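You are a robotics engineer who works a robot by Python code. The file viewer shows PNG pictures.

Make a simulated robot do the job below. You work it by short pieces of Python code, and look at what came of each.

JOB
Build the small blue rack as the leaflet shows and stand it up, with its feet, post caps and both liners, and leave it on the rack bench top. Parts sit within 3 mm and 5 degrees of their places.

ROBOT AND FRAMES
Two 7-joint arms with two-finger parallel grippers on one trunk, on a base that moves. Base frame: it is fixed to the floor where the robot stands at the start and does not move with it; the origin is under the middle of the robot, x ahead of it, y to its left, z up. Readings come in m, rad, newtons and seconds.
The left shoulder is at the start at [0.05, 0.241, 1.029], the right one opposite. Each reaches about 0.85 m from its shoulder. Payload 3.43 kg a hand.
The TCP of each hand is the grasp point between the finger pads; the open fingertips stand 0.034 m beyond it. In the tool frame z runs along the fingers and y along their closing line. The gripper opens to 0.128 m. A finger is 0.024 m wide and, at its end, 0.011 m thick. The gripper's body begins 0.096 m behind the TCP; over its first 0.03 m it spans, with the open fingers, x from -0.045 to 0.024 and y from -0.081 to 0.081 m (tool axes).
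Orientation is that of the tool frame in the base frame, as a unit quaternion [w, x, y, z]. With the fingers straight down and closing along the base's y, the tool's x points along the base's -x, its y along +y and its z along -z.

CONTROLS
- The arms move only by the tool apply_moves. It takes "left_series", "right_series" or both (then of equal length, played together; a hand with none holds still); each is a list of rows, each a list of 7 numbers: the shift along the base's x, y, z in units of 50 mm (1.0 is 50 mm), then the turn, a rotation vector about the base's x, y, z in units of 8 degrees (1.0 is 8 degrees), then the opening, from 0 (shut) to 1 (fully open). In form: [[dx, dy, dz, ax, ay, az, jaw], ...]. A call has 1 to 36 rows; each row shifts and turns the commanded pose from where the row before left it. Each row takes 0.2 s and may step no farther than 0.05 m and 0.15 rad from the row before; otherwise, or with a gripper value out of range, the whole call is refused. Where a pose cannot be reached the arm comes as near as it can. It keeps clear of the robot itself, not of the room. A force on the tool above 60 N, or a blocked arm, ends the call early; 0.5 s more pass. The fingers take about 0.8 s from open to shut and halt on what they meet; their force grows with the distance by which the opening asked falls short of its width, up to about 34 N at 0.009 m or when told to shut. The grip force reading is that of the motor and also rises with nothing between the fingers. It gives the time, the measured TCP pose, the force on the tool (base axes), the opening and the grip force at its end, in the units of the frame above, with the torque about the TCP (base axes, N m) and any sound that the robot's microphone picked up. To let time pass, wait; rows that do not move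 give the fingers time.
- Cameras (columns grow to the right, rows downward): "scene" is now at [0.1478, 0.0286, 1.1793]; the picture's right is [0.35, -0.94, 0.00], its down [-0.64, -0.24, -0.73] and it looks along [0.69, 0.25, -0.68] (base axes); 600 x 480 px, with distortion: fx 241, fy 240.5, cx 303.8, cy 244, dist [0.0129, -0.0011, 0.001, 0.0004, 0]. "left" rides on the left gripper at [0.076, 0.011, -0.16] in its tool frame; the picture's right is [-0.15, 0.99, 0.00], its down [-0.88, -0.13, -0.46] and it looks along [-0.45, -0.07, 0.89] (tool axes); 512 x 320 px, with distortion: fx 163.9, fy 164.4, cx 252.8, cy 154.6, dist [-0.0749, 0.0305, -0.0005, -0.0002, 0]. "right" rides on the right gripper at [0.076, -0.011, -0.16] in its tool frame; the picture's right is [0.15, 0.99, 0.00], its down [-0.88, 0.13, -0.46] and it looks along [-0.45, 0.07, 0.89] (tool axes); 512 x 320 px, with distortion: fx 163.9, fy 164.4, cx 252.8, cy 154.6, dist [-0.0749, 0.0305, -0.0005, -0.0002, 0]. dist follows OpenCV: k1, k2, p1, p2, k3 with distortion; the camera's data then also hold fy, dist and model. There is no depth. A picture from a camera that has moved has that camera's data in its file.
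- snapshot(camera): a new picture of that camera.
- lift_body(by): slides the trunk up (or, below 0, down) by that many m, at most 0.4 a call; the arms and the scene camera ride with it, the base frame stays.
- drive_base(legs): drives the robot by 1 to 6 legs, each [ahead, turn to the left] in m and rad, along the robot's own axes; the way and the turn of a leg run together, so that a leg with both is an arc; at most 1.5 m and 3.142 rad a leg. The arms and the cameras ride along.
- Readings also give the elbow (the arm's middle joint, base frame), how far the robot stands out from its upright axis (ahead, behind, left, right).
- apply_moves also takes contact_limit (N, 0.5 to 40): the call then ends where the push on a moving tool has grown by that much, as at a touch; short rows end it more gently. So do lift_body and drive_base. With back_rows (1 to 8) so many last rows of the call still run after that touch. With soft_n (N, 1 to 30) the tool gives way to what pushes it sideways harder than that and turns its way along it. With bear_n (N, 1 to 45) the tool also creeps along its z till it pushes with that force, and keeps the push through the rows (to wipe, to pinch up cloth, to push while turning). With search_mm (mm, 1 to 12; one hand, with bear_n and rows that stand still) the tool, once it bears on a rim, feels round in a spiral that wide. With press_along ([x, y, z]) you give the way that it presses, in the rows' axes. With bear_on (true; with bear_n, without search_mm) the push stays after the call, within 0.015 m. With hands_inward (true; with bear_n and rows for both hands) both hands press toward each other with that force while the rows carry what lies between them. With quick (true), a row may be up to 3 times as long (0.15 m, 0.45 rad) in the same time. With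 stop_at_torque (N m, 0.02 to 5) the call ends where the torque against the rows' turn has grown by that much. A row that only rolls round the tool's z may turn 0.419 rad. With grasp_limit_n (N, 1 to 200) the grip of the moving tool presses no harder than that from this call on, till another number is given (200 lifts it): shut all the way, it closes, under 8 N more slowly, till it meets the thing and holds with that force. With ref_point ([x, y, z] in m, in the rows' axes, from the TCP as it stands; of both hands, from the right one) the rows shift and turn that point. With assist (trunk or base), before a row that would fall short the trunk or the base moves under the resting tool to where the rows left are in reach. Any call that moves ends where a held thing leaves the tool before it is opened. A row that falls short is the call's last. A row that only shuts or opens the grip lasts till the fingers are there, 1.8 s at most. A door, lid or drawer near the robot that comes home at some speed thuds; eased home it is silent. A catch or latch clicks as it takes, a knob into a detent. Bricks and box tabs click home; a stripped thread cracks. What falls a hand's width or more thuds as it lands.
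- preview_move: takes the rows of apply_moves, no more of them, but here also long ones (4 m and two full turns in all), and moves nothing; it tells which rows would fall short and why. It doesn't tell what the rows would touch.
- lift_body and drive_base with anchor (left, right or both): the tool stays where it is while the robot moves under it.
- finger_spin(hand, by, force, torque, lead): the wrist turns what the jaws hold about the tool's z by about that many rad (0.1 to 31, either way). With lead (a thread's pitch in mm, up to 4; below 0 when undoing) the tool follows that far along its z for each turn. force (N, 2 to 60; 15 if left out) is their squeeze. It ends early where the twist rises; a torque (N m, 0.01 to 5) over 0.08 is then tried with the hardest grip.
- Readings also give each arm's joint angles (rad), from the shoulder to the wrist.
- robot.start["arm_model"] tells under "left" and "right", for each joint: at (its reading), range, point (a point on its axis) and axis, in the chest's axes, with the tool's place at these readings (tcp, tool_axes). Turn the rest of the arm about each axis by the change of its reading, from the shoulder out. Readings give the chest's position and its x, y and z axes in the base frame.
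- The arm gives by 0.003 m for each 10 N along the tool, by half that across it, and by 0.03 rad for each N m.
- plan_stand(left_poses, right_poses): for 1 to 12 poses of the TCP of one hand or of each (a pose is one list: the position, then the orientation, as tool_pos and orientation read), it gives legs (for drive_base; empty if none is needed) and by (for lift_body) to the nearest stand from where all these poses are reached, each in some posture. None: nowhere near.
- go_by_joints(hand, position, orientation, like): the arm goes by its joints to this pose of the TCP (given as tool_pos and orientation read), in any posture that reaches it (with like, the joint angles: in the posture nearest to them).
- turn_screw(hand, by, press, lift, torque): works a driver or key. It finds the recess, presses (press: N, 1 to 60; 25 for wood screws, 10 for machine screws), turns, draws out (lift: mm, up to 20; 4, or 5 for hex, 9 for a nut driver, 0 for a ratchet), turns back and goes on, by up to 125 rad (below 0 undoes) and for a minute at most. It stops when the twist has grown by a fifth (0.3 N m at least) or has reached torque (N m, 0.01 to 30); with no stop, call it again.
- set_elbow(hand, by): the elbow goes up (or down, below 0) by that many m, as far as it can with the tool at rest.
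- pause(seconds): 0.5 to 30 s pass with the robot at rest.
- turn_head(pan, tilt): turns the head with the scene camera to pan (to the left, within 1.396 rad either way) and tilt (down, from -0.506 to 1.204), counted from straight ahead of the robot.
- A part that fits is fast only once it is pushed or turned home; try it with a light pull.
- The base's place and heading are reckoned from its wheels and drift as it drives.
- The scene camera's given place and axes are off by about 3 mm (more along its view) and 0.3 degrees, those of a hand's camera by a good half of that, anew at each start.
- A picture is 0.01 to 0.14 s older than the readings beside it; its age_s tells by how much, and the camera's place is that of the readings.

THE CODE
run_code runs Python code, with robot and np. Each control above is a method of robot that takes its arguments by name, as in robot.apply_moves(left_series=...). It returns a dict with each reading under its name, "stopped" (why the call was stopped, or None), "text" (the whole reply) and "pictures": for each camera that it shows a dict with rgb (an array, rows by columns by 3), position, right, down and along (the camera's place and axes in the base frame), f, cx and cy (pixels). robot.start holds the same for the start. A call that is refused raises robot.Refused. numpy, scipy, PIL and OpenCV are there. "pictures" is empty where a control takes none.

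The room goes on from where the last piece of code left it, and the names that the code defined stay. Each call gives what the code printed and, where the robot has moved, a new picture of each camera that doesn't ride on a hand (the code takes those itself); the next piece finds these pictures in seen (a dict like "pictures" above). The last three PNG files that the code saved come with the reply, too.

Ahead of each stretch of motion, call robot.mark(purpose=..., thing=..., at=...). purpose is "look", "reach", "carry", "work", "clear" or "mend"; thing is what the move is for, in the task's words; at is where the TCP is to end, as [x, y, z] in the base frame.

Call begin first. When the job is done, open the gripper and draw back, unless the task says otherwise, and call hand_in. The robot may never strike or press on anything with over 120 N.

Request:
begin()

```text
The code runs in /workdir/runs/start0.
time_s: 0.0
left_tool_pos: [0.4153, 0.1498, 1.1633]
left_orientation: [0.0, -0.001, 1.0, 0.0]
left_ft_force: [-0.6, 0.1, -0.5]
left_ft_torque: [0.02, 0.02, -0.02]
left_gripper_width: 0.1279
left_finger_force: 0.1
left_joint angles: [2.485, 0.398, -1.791, 1.192, 2.321, -2.011, 0.873]
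left_elbow: [0.2331, 0.3427, 1.2598]
right_tool_pos: [0.3506, -0.1288, 1.1759]
right_orientation: [0.0, 0.0, 1.0, 0.0]
right_ft_force: [0.5, 0.5, -0.2]
right_ft_torque: [0.05, 0.0, 0.04]
right_gripper_width: 0.1281
right_finger_force: 0.0
right_joint angles: [2.569, 0.433, -1.714, 1.36, -0.705, 2.011, -2.08]
right_elbow: [0.2107, -0.3533, 1.2735]
trunk travel left (down, up): [-0.2, 0.201]
robot x, y, heading: [0.0011, 0.0007, -0.002]
stands out: [0.462, 0.28, 0.413, 0.42]
chest position: [0.0, -0.0008, 1.0277]
chest axes: [[1.0, 0.0, 0.0], [0.0, 1.0, 0.0], [0.0, 0.0, 1.0]]
head pan, tilt: [0.353, 0.752]
at 0 s; pictures: scene
```

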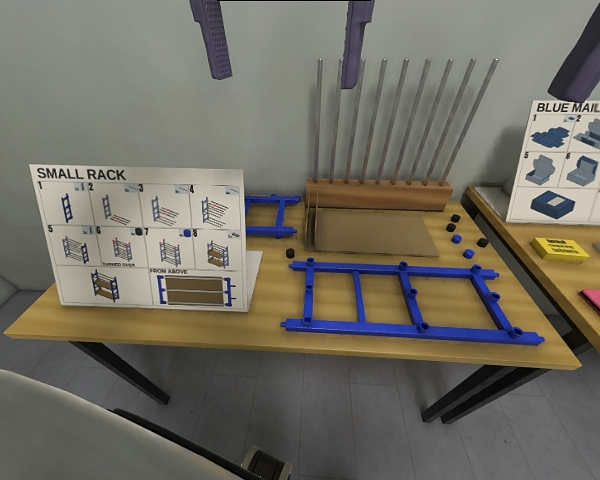

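```python
import cv2, os
from PIL import Image
print(robot.start.keys())
print(robot.start['text'])
print(robot.start['arm_model'])
s=robot.snapshot(camera='scene')
print(s.keys())
p=s['pictures']['scene']
print({k:v for k,v in p.items() if k!='rgb'})
im=p['rgb']
Image.fromarray(im[150:320,20:270]).resize((1500,1020),Image.LANCZOS).save('leaf.png')
l=robot.snapshot(camera='left')['pictures']['left']
r=robot.snapshot(camera='right')['pictures']['right']
Image.fromarray(np.vstack([l['rgb'],r['rgb']])).resize((1024,1280),Image.LANCZOS).save('hands.png')
Image.fromarray(im[40:380,230:600]).resize((1480,1360),Image.LANCZOS).save('parts.png')
```

```text
dict_keys(['stopped', 'text', 'time_s', 'left_tool_pos', 'left_orientation', 'left_ft_force', 'left_ft_torque', 'left_gripper_width', 'left_finger_force', 'left_joint angles', 'left_elbow', 'right_tool_pos', 'right_orientation', 'right_ft_force', 'right_ft_torque', 'right_gripper_width', 'right_finger_force', 'right_joint angles', 'right_elbow', 'trunk travel left (down, up)', 'robot x, y, heading', 'stands out', 'chest position', 'chest axes', 'head pan, tilt', 'pictures', 'arm_model'])
time_s: 0.0
left_tool_pos: [0.4153, 0.1498, 1.1633]
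left_orientation: [0.0, -0.001, 1.0, 0.0]
left_ft_force: [-0.6, 0.1, -0.5]
left_ft_torque: [0.02, 0.02, -0.02]
left_gripper_width: 0.1279
left_finger_force: 0.1
left_joint angles: [2.485, 0.398, -1.791, 1.192, 2.321, -2.011, 0.873]
left_elbow: [0.2331, 0.3427, 1.2598]
right_tool_pos: [0.3506, -0.1288, 1.1759]
right_orientation: [0.0, 0.0, 1.0, 0.0]
right_ft_force: [0.5, 0.5, -0.2]
right_ft_torque: [0.05, 0.0, 0.04]
right_gripper_width: 0.1281
right_finger_force: 0.0
right_joint angles: [2.569, 0.433, -1.714, 1.36, -0.705, 2.011, -2.08]
right_elbow: [0.2107, -0.3533, 1.2735]
trunk travel left (down, up): [-0.2, 0.201]
robot x, y, heading: [0.0011, 0.0007, -0.002]
stands out: [0.462, 0.28, 0.413, 0.42]
chest position: [0.0, -0.0008, 1.0277]
chest axes: [[1.0, 0.0, 0.0], [0.0, 1.0, 0.0], [0.0, 0.0, 1.0]]
head pan, tilt: [0.353, 0.752]
{'left': {'at': [2.48622, 0.39811, -1.79018, 1.19154, 2.32076, -2.0101, 0.87249], 'range': [[-1.15192, 2.96706], [-0.40143, 2.56563], [-2.56563, 2.56563], [0.03491, 2.51327], [-2.86234, 2.86234], [-2.00713, 2.00713], [-3.00197, 3.00197]], 'point': [[0.05, 0.1767, 0.0], [0.05, 0.2411, 0.0], [0.1022, 0.2772, 0.068], [0.2322, 0.3434, 0.2299], [0.2956, 0.2908, 0.2831], [0.4144, 0.1496, 0.3701], [0.4145, 0.1495, 0.3151]], 'axis': [[0.0, -1.0, 0.0], [-0.7928, 0.0, 0.6095], [-0.5618, -0.3877, -0.7308], [0.7224, 0.2006, -0.6618], [-0.5825, 0.6922, -0.4261], [-0.7651, -0.644, -0.0003], [-0.0008, 0.0005, 1.0]], 'slides': [False, False, False, False, False, False, False], 'tcp': [0.4146, 0.1494, 0.1341], 'tool_axes': [[-1.0, -0.0013, -0.0008], [-0.0013, 1.0, -0.0005], [0.0008, -0.0005, -1.0]]}, 'right': {'at': [2.56843, 0.43249, -1.71444, 1.35891, -0.70581, 2.00992, -2.07973], 'range': [[-1.15192, 2.96706], [-0.40143, 2.56563], [-2.56563, 2.56563], [0.03491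, 2.51327], [-2.86234, 2.86234], [-2.00713, 2.00713], [-3.00197, 3.00197]], 'point': [[0.05, -0.1768, 0.0], [0.05, -0.2412, 0.0], [0.0958, -0.2801, 0.0709], [0.2095, -0.3531, 0.2419], [0.2601, -0.2892, 0.2965], [0.35, -0.128, 0.3832], [0.35, -0.128, 0.3282]], 'axis': [[0.0, -1.0, 0.0], [0.8402, 0.0, -0.5423], [0.4924, -0.4191, 0.7628], [-0.799, 0.13, 0.5872], [0.4411, 0.7903, 0.4252], [-0.8732, 0.4873, 0.0001], [0.0, 0.0001, -1.0]], 'slides': [False, False, False, False, False, False, False], 'tcp': [0.35, -0.1279, 0.1472], 'tool_axes': [[-1.0, 0.0, 0.0], [0.0, 1.0, 0.0001], [0.0, 0.0001, -1.0]]}}
dict_keys(['stopped', 'text', 'taken', 'pictures'])
{'position': array([0.1478, 0.0286, 1.1793]), 'right': array([ 0.3457, -0.9383,  0.    ]), 'down': array([-0.6406, -0.236 , -0.7307]), 'along': array([ 0.6856,  0.2526, -0.6827]), 'f': 241.0, 'cx': 303.8, 'cy': 244.0, 'fy': 240.5, 'dist': array([ 0.0129, -0.0011,  0.001 ,  0.0004,  0.    ]), 'model': 'radial', 'age_s': 0.038}
at 0 s; pictures: leaf.png, hands.png, parts.png
```

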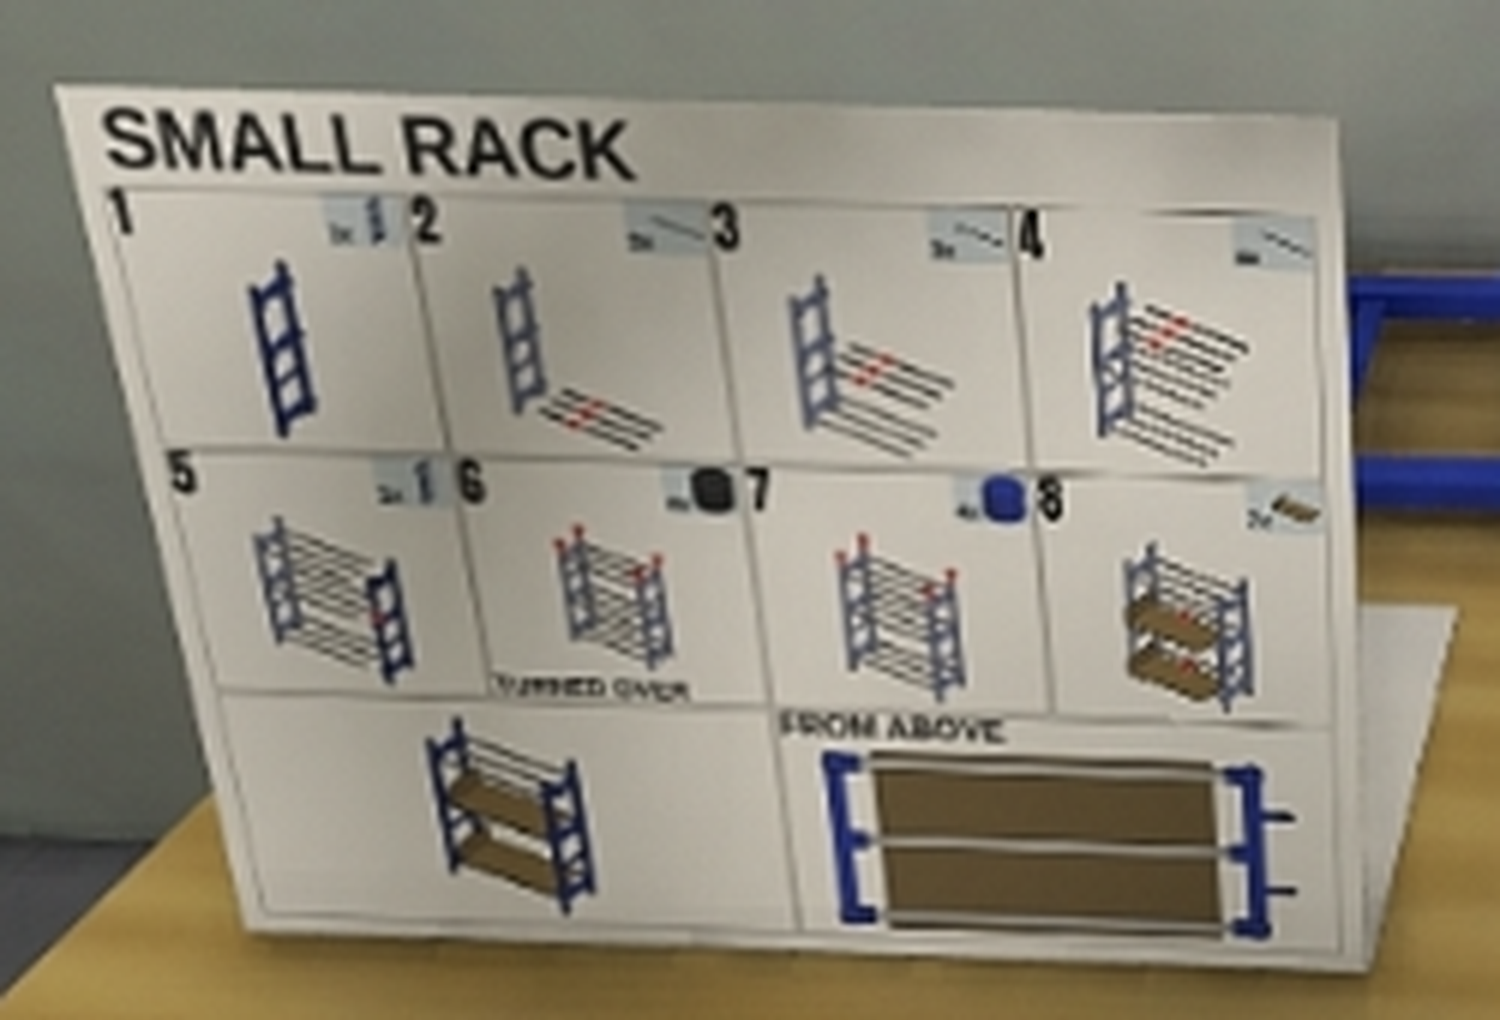

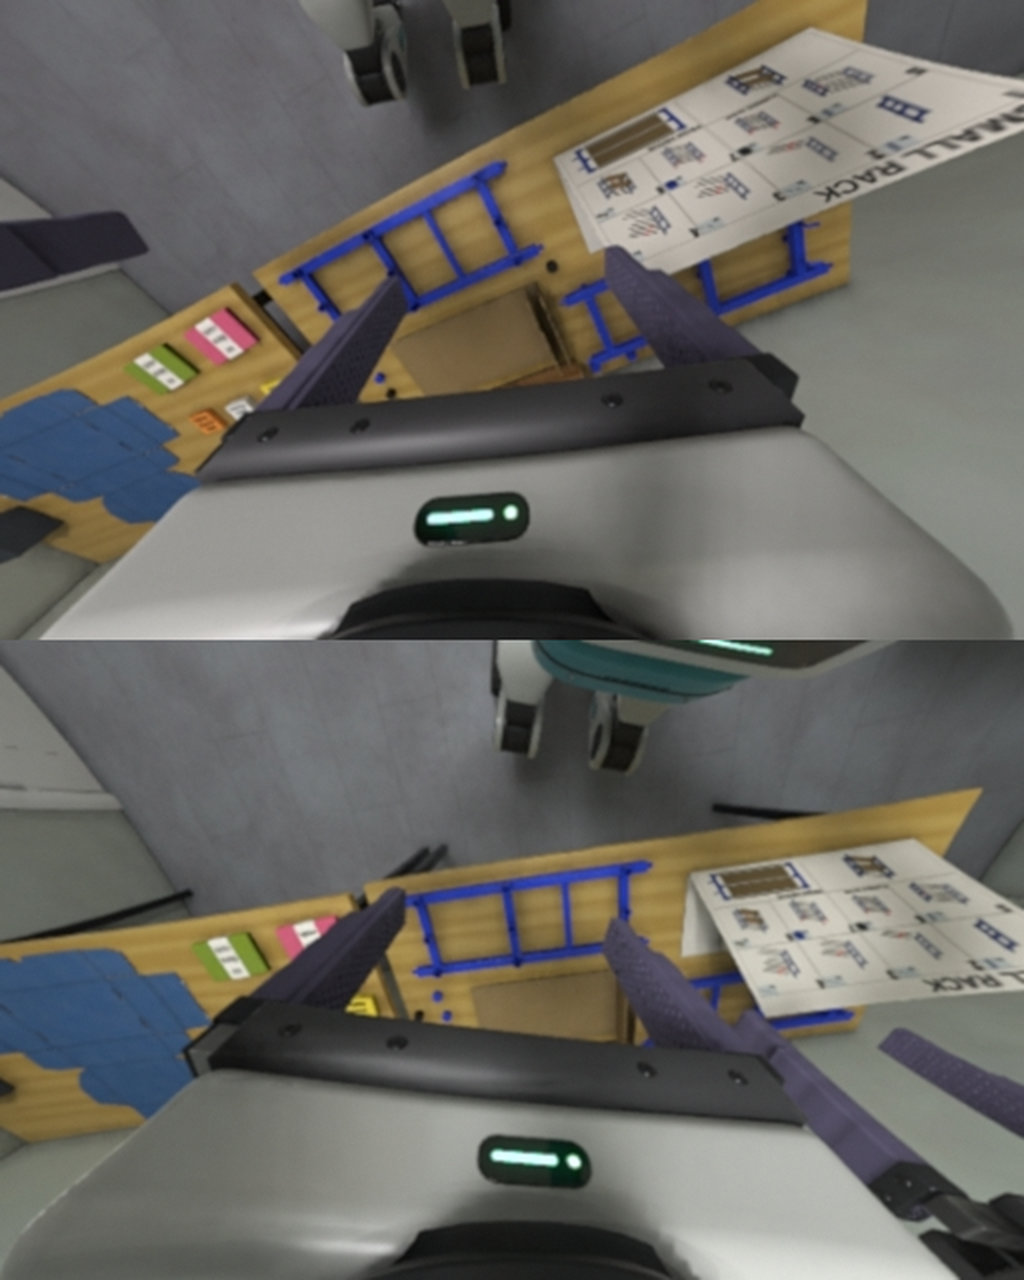

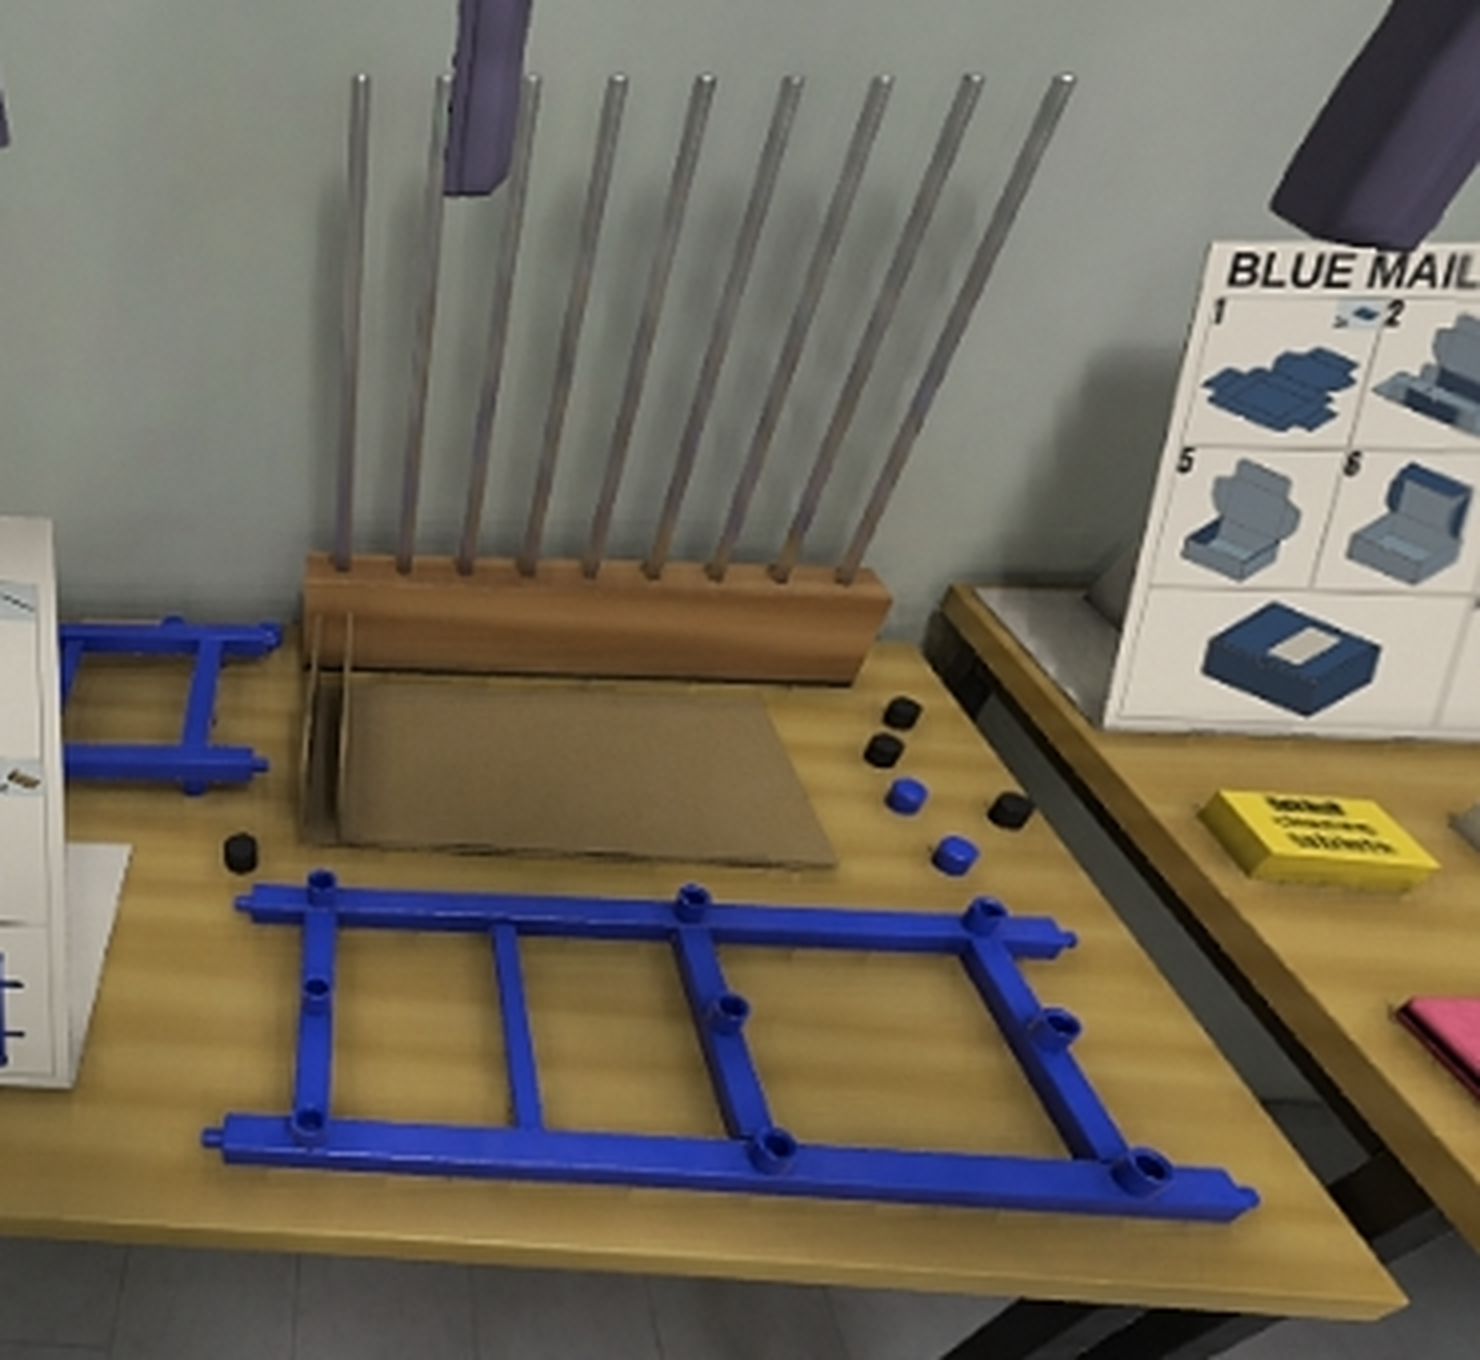

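```python
from scipy.spatial.transform import Rotation as Rot
from scipy.optimize import least_squares
np.set_printoptions(precision=4,suppress=True,linewidth=150)
def snap(cam,n=4):
    ims=[];p=None
    for i in range(n):
        p=robot.snapshot(camera=cam)['pictures'][cam]; ims.append(p['rgb'].astype(np.float32))
    p=dict(p); p['rgb']=np.clip(np.mean(ims,0)+.5,0,255).astype(np.uint8); p['cam']=cam
    return p
def Kof(p): return np.array([[p['f'],0,p['cx']],[0,p.get('fy',p['f']),p['cy']],[0,0,1.]])
def Rof(p):
    R=np.array([p['right'],p['down'],p['along']],float).T
    u,s,vt=np.linalg.svd(R); return u@vt
def rays(p,uv):
    uv=np.array(uv,float).reshape(-1,1,2)
    n=cv2.undistortPointsIter(uv,Kof(p),np.array(p['dist'],float),None,None,(cv2.TERM_CRITERIA_COUNT|cv2.TERM_CRITERIA_EPS,50,1e-9)).reshape(-1,2)
    d=np.c_[n,np.ones(len(n))]@Rof(p).T
    return d/np.linalg.norm(d,axis=1,keepdims=True)
def onz(p,uv,z):
    d=rays(p,uv); o=np.array(p['position']); return o+d*((z-o[2])/d[:,2])[:,None]
def proj(p,X):
    X=np.array(X,float).reshape(-1,3); c=(X-np.array(p['position']))@Rof(p)
    x=c[:,0]/c[:,2]; y=c[:,1]/c[:,2]; k1,k2,p1,p2,k3=p['dist']; r2=x*x+y*y
    f=1+k1*r2+k2*r2*r2+k3*r2**3
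    xd=x*f+2*p1*x*y+p2*(r2+2*x*x); yd=y*f+p1*(r2+2*y*y)+2*p2*x*y
    out=np.c_[p['f']*xd+p['cx'],p.get('fy',p['f'])*yd+p['cy']]
    out[c[:,2]<=0.005]=-1e4
    return out
def tri(obs):
    A=np.zeros((3,3));b=np.zeros(3)
    for p,uv in obs:
        d=rays(p,uv)[0];M=np.eye(3)-np.outer(d,d);A+=M;b+=M@np.array(p['position'])
    X=np.linalg.solve(A,b)
    return X,[np.round(proj(p,X)[0]-uv,1) for p,uv in obs]
def crop(p,x0,y0,x1,y1,s,name=None,pts=None,grid=10,gamma=1.0):
    im=p['rgb'] if isinstance(p,dict) else p
    x0=max(0,int(x0));y0=max(0,int(y0));x1=min(im.shape[1],int(x1));y1=min(im.shape[0],int(y1))
    c=im[y0:y1,x0:x1]
    if gamma!=1: c=(255*(c/255.)**gamma).astype(np.uint8)
    c=cv2.resize(c,None,fx=s,fy=s,interpolation=cv2.INTER_CUBIC).copy()
    if grid:
        for x in range((x0+grid-1)//grid*grid,x1,grid):
            X=int((x-x0+.5)*s); cv2.line(c,(X,0),(X,8),(255,255,0),1); cv2.putText(c,str(x),(X-12,20),0,.4,(255,255,0),1)
        for y in range((y0+grid-1)//grid*grid,y1,grid):
            Y=int((y-y0+.5)*s); cv2.line(c,(0,Y),(8,Y),(255,255,0),1); cv2.putText(c,str(y),(10,Y+4),0,.4,(255,255,0),1)
    if pts is not None:
        for u,v in np.array(pts).reshape(-1,2):
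            if abs(u)<5000: cv2.drawMarker(c,(int(round((u-x0+.5)*s-.5)),int(round((v-y0+.5)*s-.5))),(255,0,0),cv2.MARKER_CROSS,9,1)
    if name: Image.fromarray(c).save(name)
    return c
S0=snap('scene',8);L0=snap('left',8);R0=snap('right',8)
for p in (L0,R0): print({k:v for k,v in p.items() if k!='rgb'})
crop(L0,110,0,450,200,5,'a.png',grid=20)
crop(R0,160,60,500,220,5,'b.png',grid=20)
crop(S0,20,150,270,320,6,'c.png',grid=0)
```

```text
{'position': array([0.3385, 0.1603, 1.3227]), 'right': array([ 0.1454,  0.9894, -0.0006]), 'down': array([ 0.8797, -0.1289,  0.4577]), 'along': array([ 0.4527, -0.0671, -0.8891]), 'f': 163.9, 'cx': 252.8, 'cy': 154.6, 'fy': 164.4, 'dist': array([-0.0749,  0.0305, -0.0005, -0.0002,  0.    ]), 'model': 'radial', 'age_s': 0.015, 'cam': 'left'}
{'position': array([ 0.2744, -0.1398,  1.3356]), 'right': array([-0.147 ,  0.9891,  0.    ]), 'down': array([0.8796, 0.1307, 0.4572]), 'along': array([ 0.4523,  0.0672, -0.8893]), 'f': 163.9, 'cx': 252.8, 'cy': 154.6, 'fy': 164.4, 'dist': array([-0.0749,  0.0305, -0.0005, -0.0002,  0.    ]), 'model': 'radial', 'age_s': 0.025, 'cam': 'right'}
at 0 s; pictures: a.png, b.png, c.png
```

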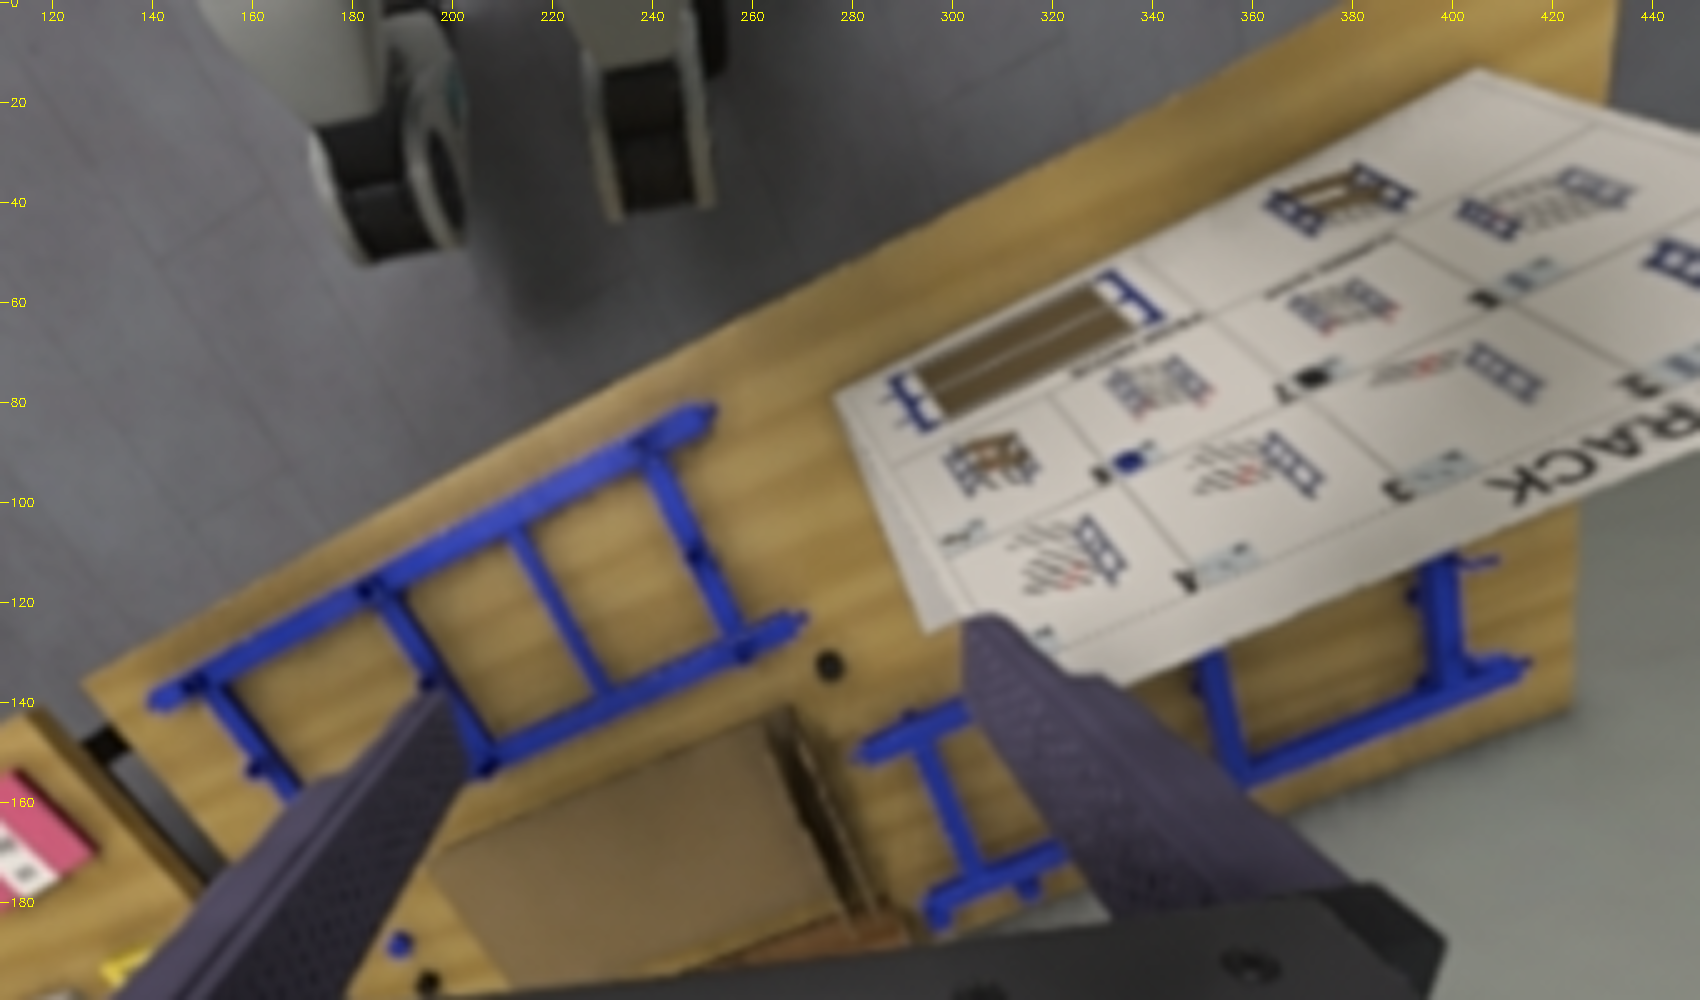

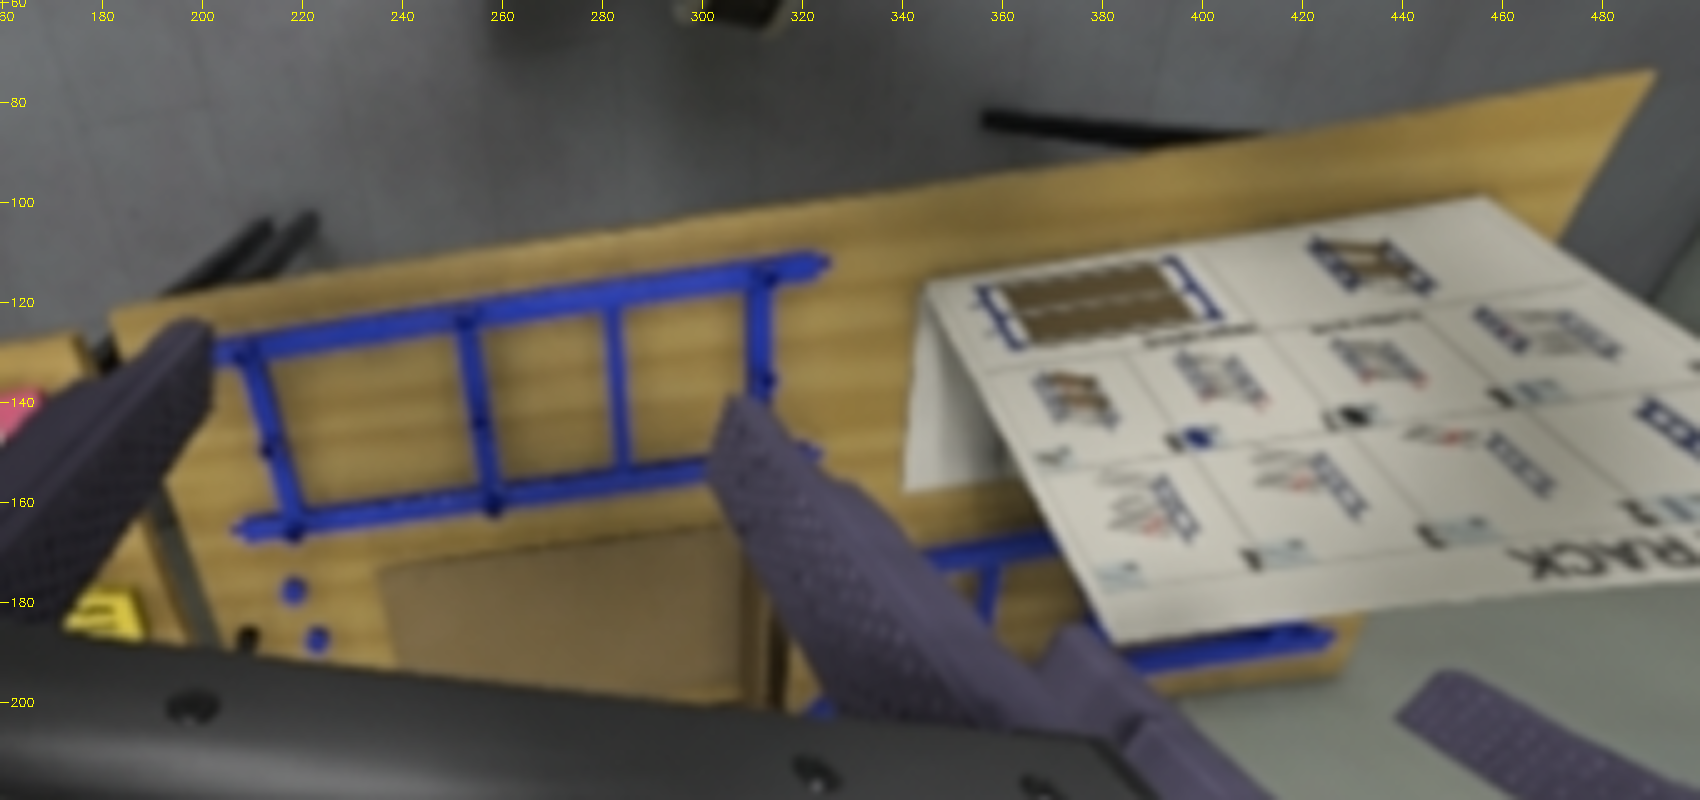

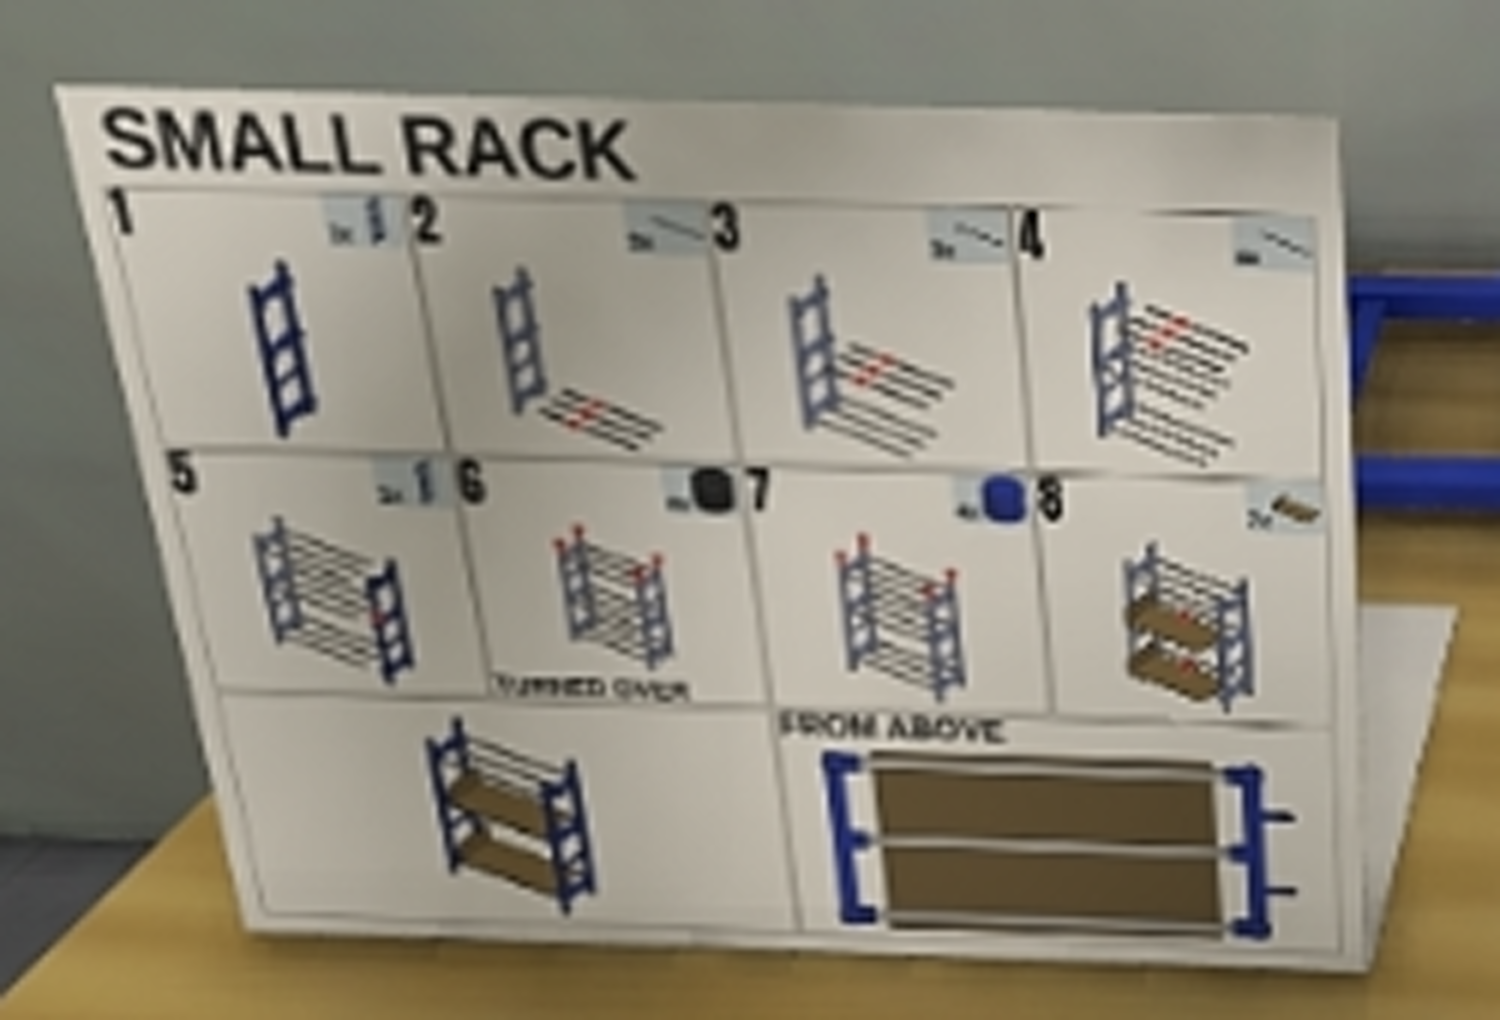

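```python
def un(X,Y,x0,y0,s): return np.array([(X+.5)/s-.5+x0,(Y+.5)/s-.5+y0])
sc=lambda X,Y:un(X,Y,230,40,4); lc=lambda X,Y:un(X,Y,110,0,5); rc=lambda X,Y:un(X,Y,160,60,5)
O={'Lf':[(S0,sc(322,880)),(L0,lc(743,652))],'Lm':[(S0,sc(317,987)),(L0,lc(697,557)),(R0,rc(768,380))],'Ln':[(S0,sc(308,1117)),(L0,lc(642,447)),(R0,rc(768,278))],
'Mf':[(S0,sc(692,895)),(L0,lc(485,767)),(R0,rc(493,506))],'Mm':[(S0,sc(728,1007)),(L0,lc(428,683)),(R0,rc(480,423))],'Mn':[(S0,sc(773,1143)),(L0,lc(371,590)),(R0,rc(465,320))],
'Rf':[(S0,sc(987,912)),(R0,rc(293,531))],'Rm':[(S0,sc(1057,1023)),(L0,lc(255,769)),(R0,rc(267,451))],'Rn':[(S0,sc(1143,1163)),(L0,lc(197,686)),(R0,rc(240,356))],
'corner':[(S0,sc(1409,1300)),(L0,lc(82,682)),(R0,rc(110,311))],
'foot':[(S0,sc(240,850)),(L0,lc(829,665))],
'leafBR':[(S0,un(1370,970,20,150,6)),(L0,lc(832,396)),(R0,rc(924,283))],
'leafBL':[(S0,un(245,932,20,150,6)),(L0,lc(1478,67)),(R0,rc(1484,196))],
'leafTR':[(S0,un(1337,120,20,150,6)),(R0,rc(1115,643))],
'leafbase':[(S0,un(1458,607,20,150,6)),(L0,lc(927,634)),(R0,rc(904,492))],
'cornerL':[(S0,np.array([3,333])),(R0,rc(1657,71))],
}
for k,o in O.items(): print(k,*tri(o))
```

```text
Lf [0.5324 0.1525 0.7502] [array([ 0.5, -0.1]), array([ 0.3, -0.2])]
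Lm [0.4624 0.1292 0.738 ] [array([1.3, 0.8]), array([ 0.3, -0.2]), array([0.5, 0.3])]
Ln [0.3844 0.105  0.7393] [array([2.2, 1.1]), array([ 0.6, -0.1]), array([0.8, 0.3])]
Mf [ 0.6024 -0.0644  0.7417] [array([1.8, 1.4]), array([0.2, 0.4]), array([0.9, 0.3])]
Mm [ 0.5281 -0.0883  0.7394] [array([2. , 0.6]), array([0.6, 0.5]), array([ 0.6, -0.4])]
Mn [ 0.4516 -0.1117  0.7355] [array([1.5, 1.5]), array([0.2, 0.3]), array([0.7, 0.4])]
Rf [ 0.6573 -0.231   0.7351] [array([1., 1.]), array([0.5, 0.5])]
Rm [ 0.5788 -0.2546  0.7386] [array([2.2, 0.9]), array([0.4, 0.6]), array([ 0.7, -0.2])]
Rn [ 0.5052 -0.2797  0.7316] [array([1.5, 1.8]), array([-0.1,  0.7]), array([0.8, 0.2])]
corner [ 0.4914 -0.3912  0.7083] [array([1.3, 1. ]), array([0.1, 0.2]), array([0.3, 0.2])]
foot [0.5581 0.2168 0.7303] [array([ 1. , -0.2]), array([ 0.6, -0.5])]
leafBR [0.372  0.2368 0.7147] [array([1.6, 0.3]), array([ 0.5, -0.2]), array([ 0.5, -0. ])]
leafBL [0.2464 0.6336 0.7124] [array([2.1, 0.4]), array([ 0.7, -0.7]), array([ 1., -0.])]
leafTR [0.5179 0.2895 0.9652] [array([0.9, 0.9]), array([0.9, 0.4])]
leafbase [0.552  0.2952 0.7115] [array([1.1, 0.5]), array([ 0.3, -0.1]), array([0.5, 0.1])]
cornerL [0.1631 0.6781 0.7095] [array([1.8, 0.4]), array([ 1.8, -0.3])]
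at 0 s; pictures: none, as the robot has not moved
```

```python
TH=np.radians(17.1); U=np.array([np.cos(TH),np.sin(TH),0]); V=np.array([-np.sin(TH),np.cos(TH),0]); Zv=np.array([0,0,1.])
def B(u,v,z): return u*U+v*V+z*Zv
def toB(X): X=np.array(X); return np.stack([X@U,X@V,X@Zv],-1)
def topview(p,z,u0,u1,v0,v1,res=0.001,name=None,grid=0.05,pts=None):
    us=np.arange(u1,u0,-res); vs=np.arange(v1,v0,-res)
    uu,vv=np.meshgrid(us,vs,indexing='ij')
    X=uu[...,None]*U+vv[...,None]*V+z*Zv
    m=proj(p,X.reshape(-1,3)).reshape(uu.shape+(2,)).astype(np.float32)
    c=cv2.remap(p['rgb'],m[...,0],m[...,1],cv2.INTER_CUBIC).copy()
    if grid:
        for u in np.arange(np.ceil(u0/grid)*grid,u1,grid):
            y=int(round((u1-u)/res)); cv2.line(c,(0,y),(10,y),(255,255,0),1); cv2.putText(c,'%.3g'%round(u,3),(12,y+4),0,.4,(255,255,0),1)
            for v in np.arange(np.ceil(v0/grid)*grid,v1,grid):
                x=int(round((v1-v)/res)); cv2.circle(c,(x,y),1,(255,255,255),-1)
        for v in np.arange(np.ceil(v0/grid)*grid,v1,grid):
            x=int(round((v1-v)/res)); cv2.line(c,(x,0),(x,10),(255,255,0),1); cv2.putText(c,'%.3g'%round(v,3),(x-15,22),0,.4,(255,255,0),1)
    if pts is not None:
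        for q in pts: cv2.drawMarker(c,(int(round((v1-q[1])/res)),int(round((u1-q[0])/res))),(255,0,0),cv2.MARKER_CROSS,9,1)
    if name: Image.fromarray(c).save(name)
    return c
topview(S0,0.715,0.3,0.95,-0.6,0.7,0.0008,'a.png')
topview(L0,0.725,0.3,0.95,-0.6,0.7,0.0008,'b.png')
topview(R0,0.725,0.3,0.95,-0.6,0.7,0.0008,'c.png')
for k,o in O.items(): print(k,toB(tri(o)[0]))
```

```text
Lf [ 0.5537 -0.0108  0.7502]
Lm [ 0.4799 -0.0124  0.738 ]
Ln [ 0.3983 -0.0127  0.7393]
Mf [ 0.5569 -0.2387  0.7417]
Mm [ 0.4788 -0.2397  0.7394]
Mn [ 0.3987 -0.2396  0.7355]
Rf [ 0.5603 -0.414   0.7351]
Rm [ 0.4783 -0.4136  0.7386]
Rn [ 0.4006 -0.4158  0.7316]
corner [ 0.3547 -0.5184  0.7083]
foot [0.5972 0.0431 0.7303]
leafBR [0.4252 0.1169 0.7147]
leafBL [0.4218 0.5331 0.7124]
leafTR [0.5802 0.1244 0.9652]
leafbase [0.6144 0.1198 0.7115]
cornerL [0.3553 0.6002 0.7095]
at 0 s; pictures: a.png, b.png, c.png
```

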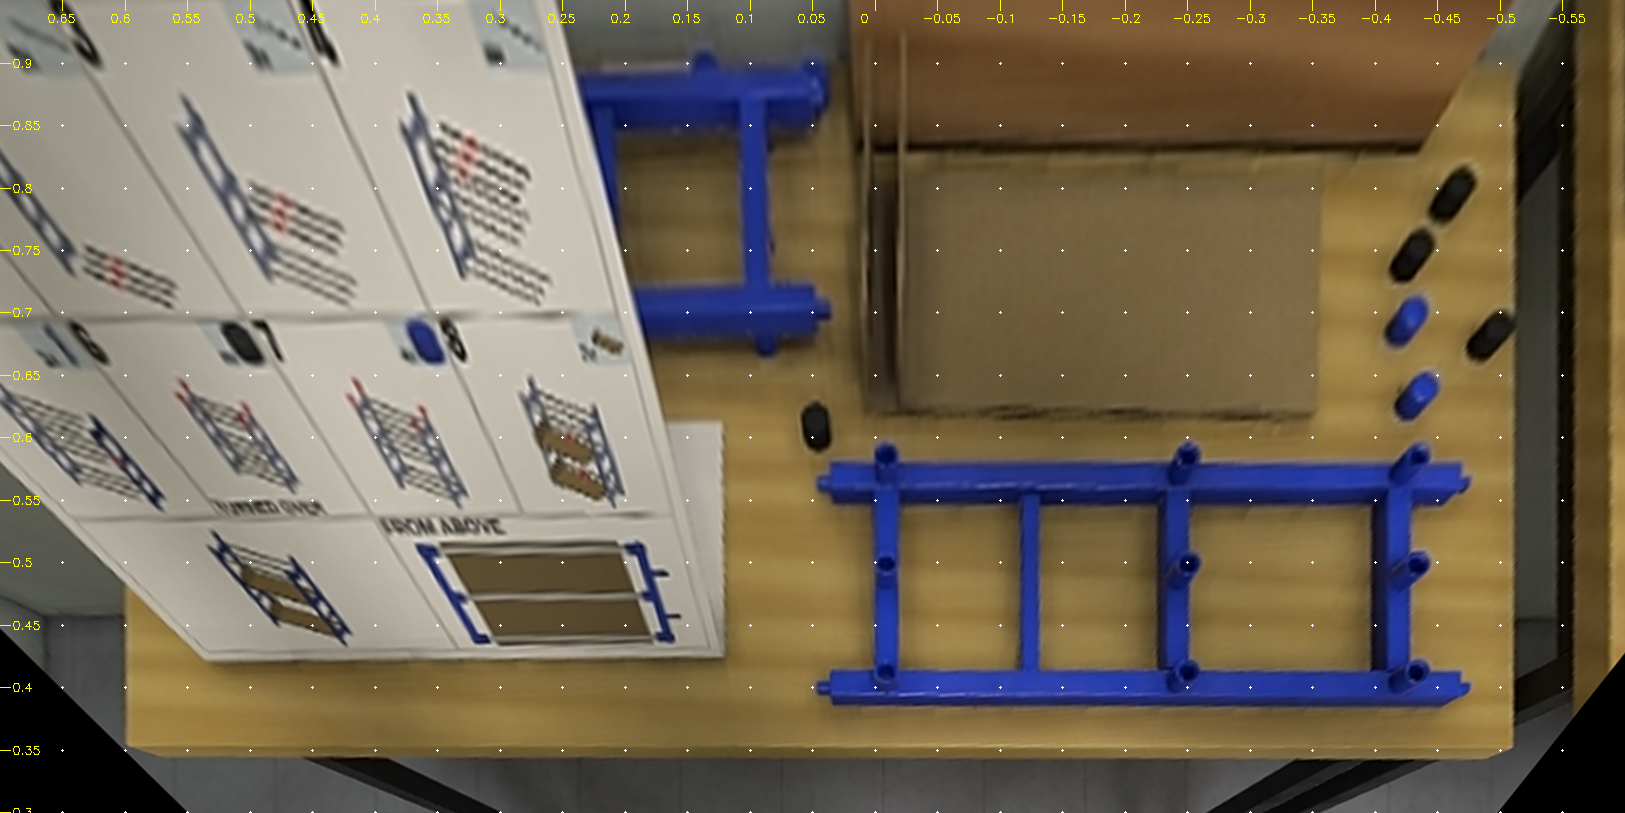

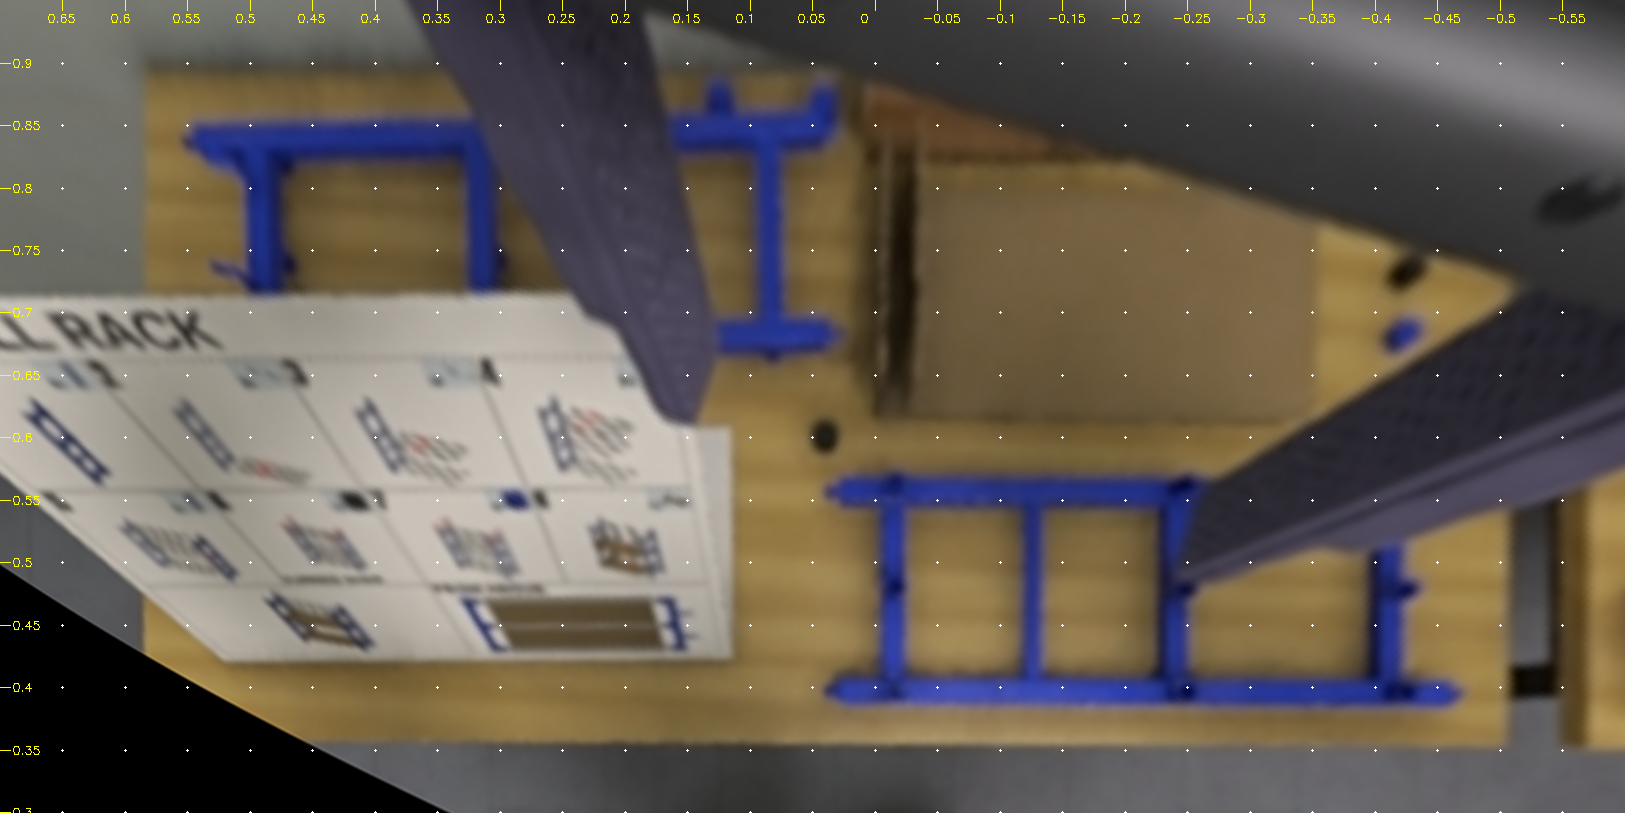

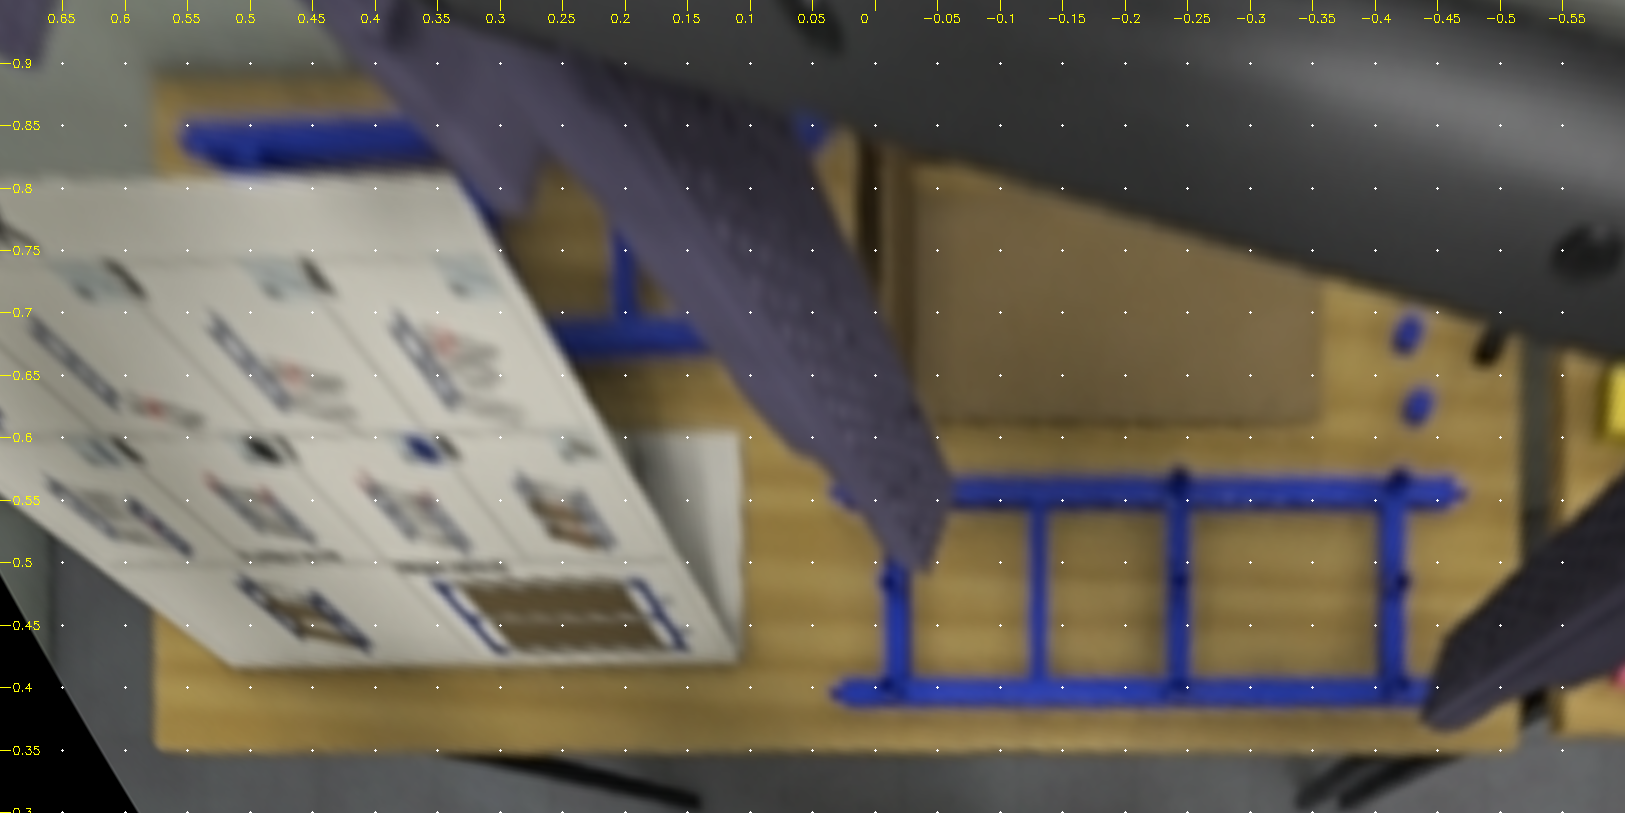

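```python
# leaflet rectified
src=np.float32([un(53,85,20,150,6),un(1337,120,20,150,6),un(1370,970,20,150,6),un(245,932,20,150,6)])
W,H=1680,1200
M=cv2.getPerspectiveTransform(src,np.float32([[0,0],[W,0],[W,H],[0,H]]))
lf=cv2.warpPerspective(S0['rgb'],M,(W,H),flags=cv2.INTER_LANCZOS4)
lf=np.clip(lf.astype(float)*1.25,0,255).astype(np.uint8)
Image.fromarray(lf).save('a.png')
Image.fromarray(np.vstack([L0['rgb'],R0['rgb']])).resize((1536,1920),Image.LANCZOS).save('b.png')
crop(S0,280,40,510,270,6,'c.png')
def onu(p,uv,u):
    d=rays(p,uv); o=np.array(p['position']); return o+d*((u-o@U)/(d@U))[:,None]
def onv(p,uv,v):
    d=rays(p,uv); o=np.array(p['position']); return o+d*((v-o@V)/(d@V))[:,None]
print('stand front bottom',toB(onz(S0,[sc(305,668),sc(850,685)],0.71)))
print('stand front top',toB(onu(S0,[sc(303,585),sc(892,600)],0.833)))
for u in (0.85,0.86,0.87):
    print(u,toB(onu(S0,[sc(343,570),sc(360,76),sc(845,582),sc(1066,76)],u)))
print('wheels',toB(onz(L0,[lc(410,255),lc(660,212)],0.05)),onz(L0,[lc(410,255),lc(660,212)],0.05))
```

```text
stand front bottom [[ 0.839   0.0144  0.71  ]
 [ 0.8383 -0.4396  0.71  ]]
stand front top [[ 0.833   0.0162  0.7928]
 [ 0.833  -0.4372  0.7931]]
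0.85 [[ 0.85   -0.015   0.7975]
 [ 0.85   -0.0142  1.1111]
 [ 0.85   -0.4062  0.7982]
 [ 0.85   -0.4053  1.1111]]
0.86 [[ 0.86   -0.0149  0.7921]
 [ 0.86   -0.0142  1.1101]
 [ 0.86   -0.4117  0.7927]
 [ 0.86   -0.4108  1.1101]]
0.87 [[ 0.87   -0.0149  0.7866]
 [ 0.87   -0.0142  1.1092]
 [ 0.87   -0.4173  0.7873]
 [ 0.87   -0.4164  1.1091]]
wheels [[ 0.0735 -0.2634  0.05  ]
 [ 0.178   0.0628  0.05  ]] [[ 0.1477 -0.2302  0.05  ]
 [ 0.1517  0.1123  0.05  ]]
at 0 s; pictures: a.png, b.png, c.png
```

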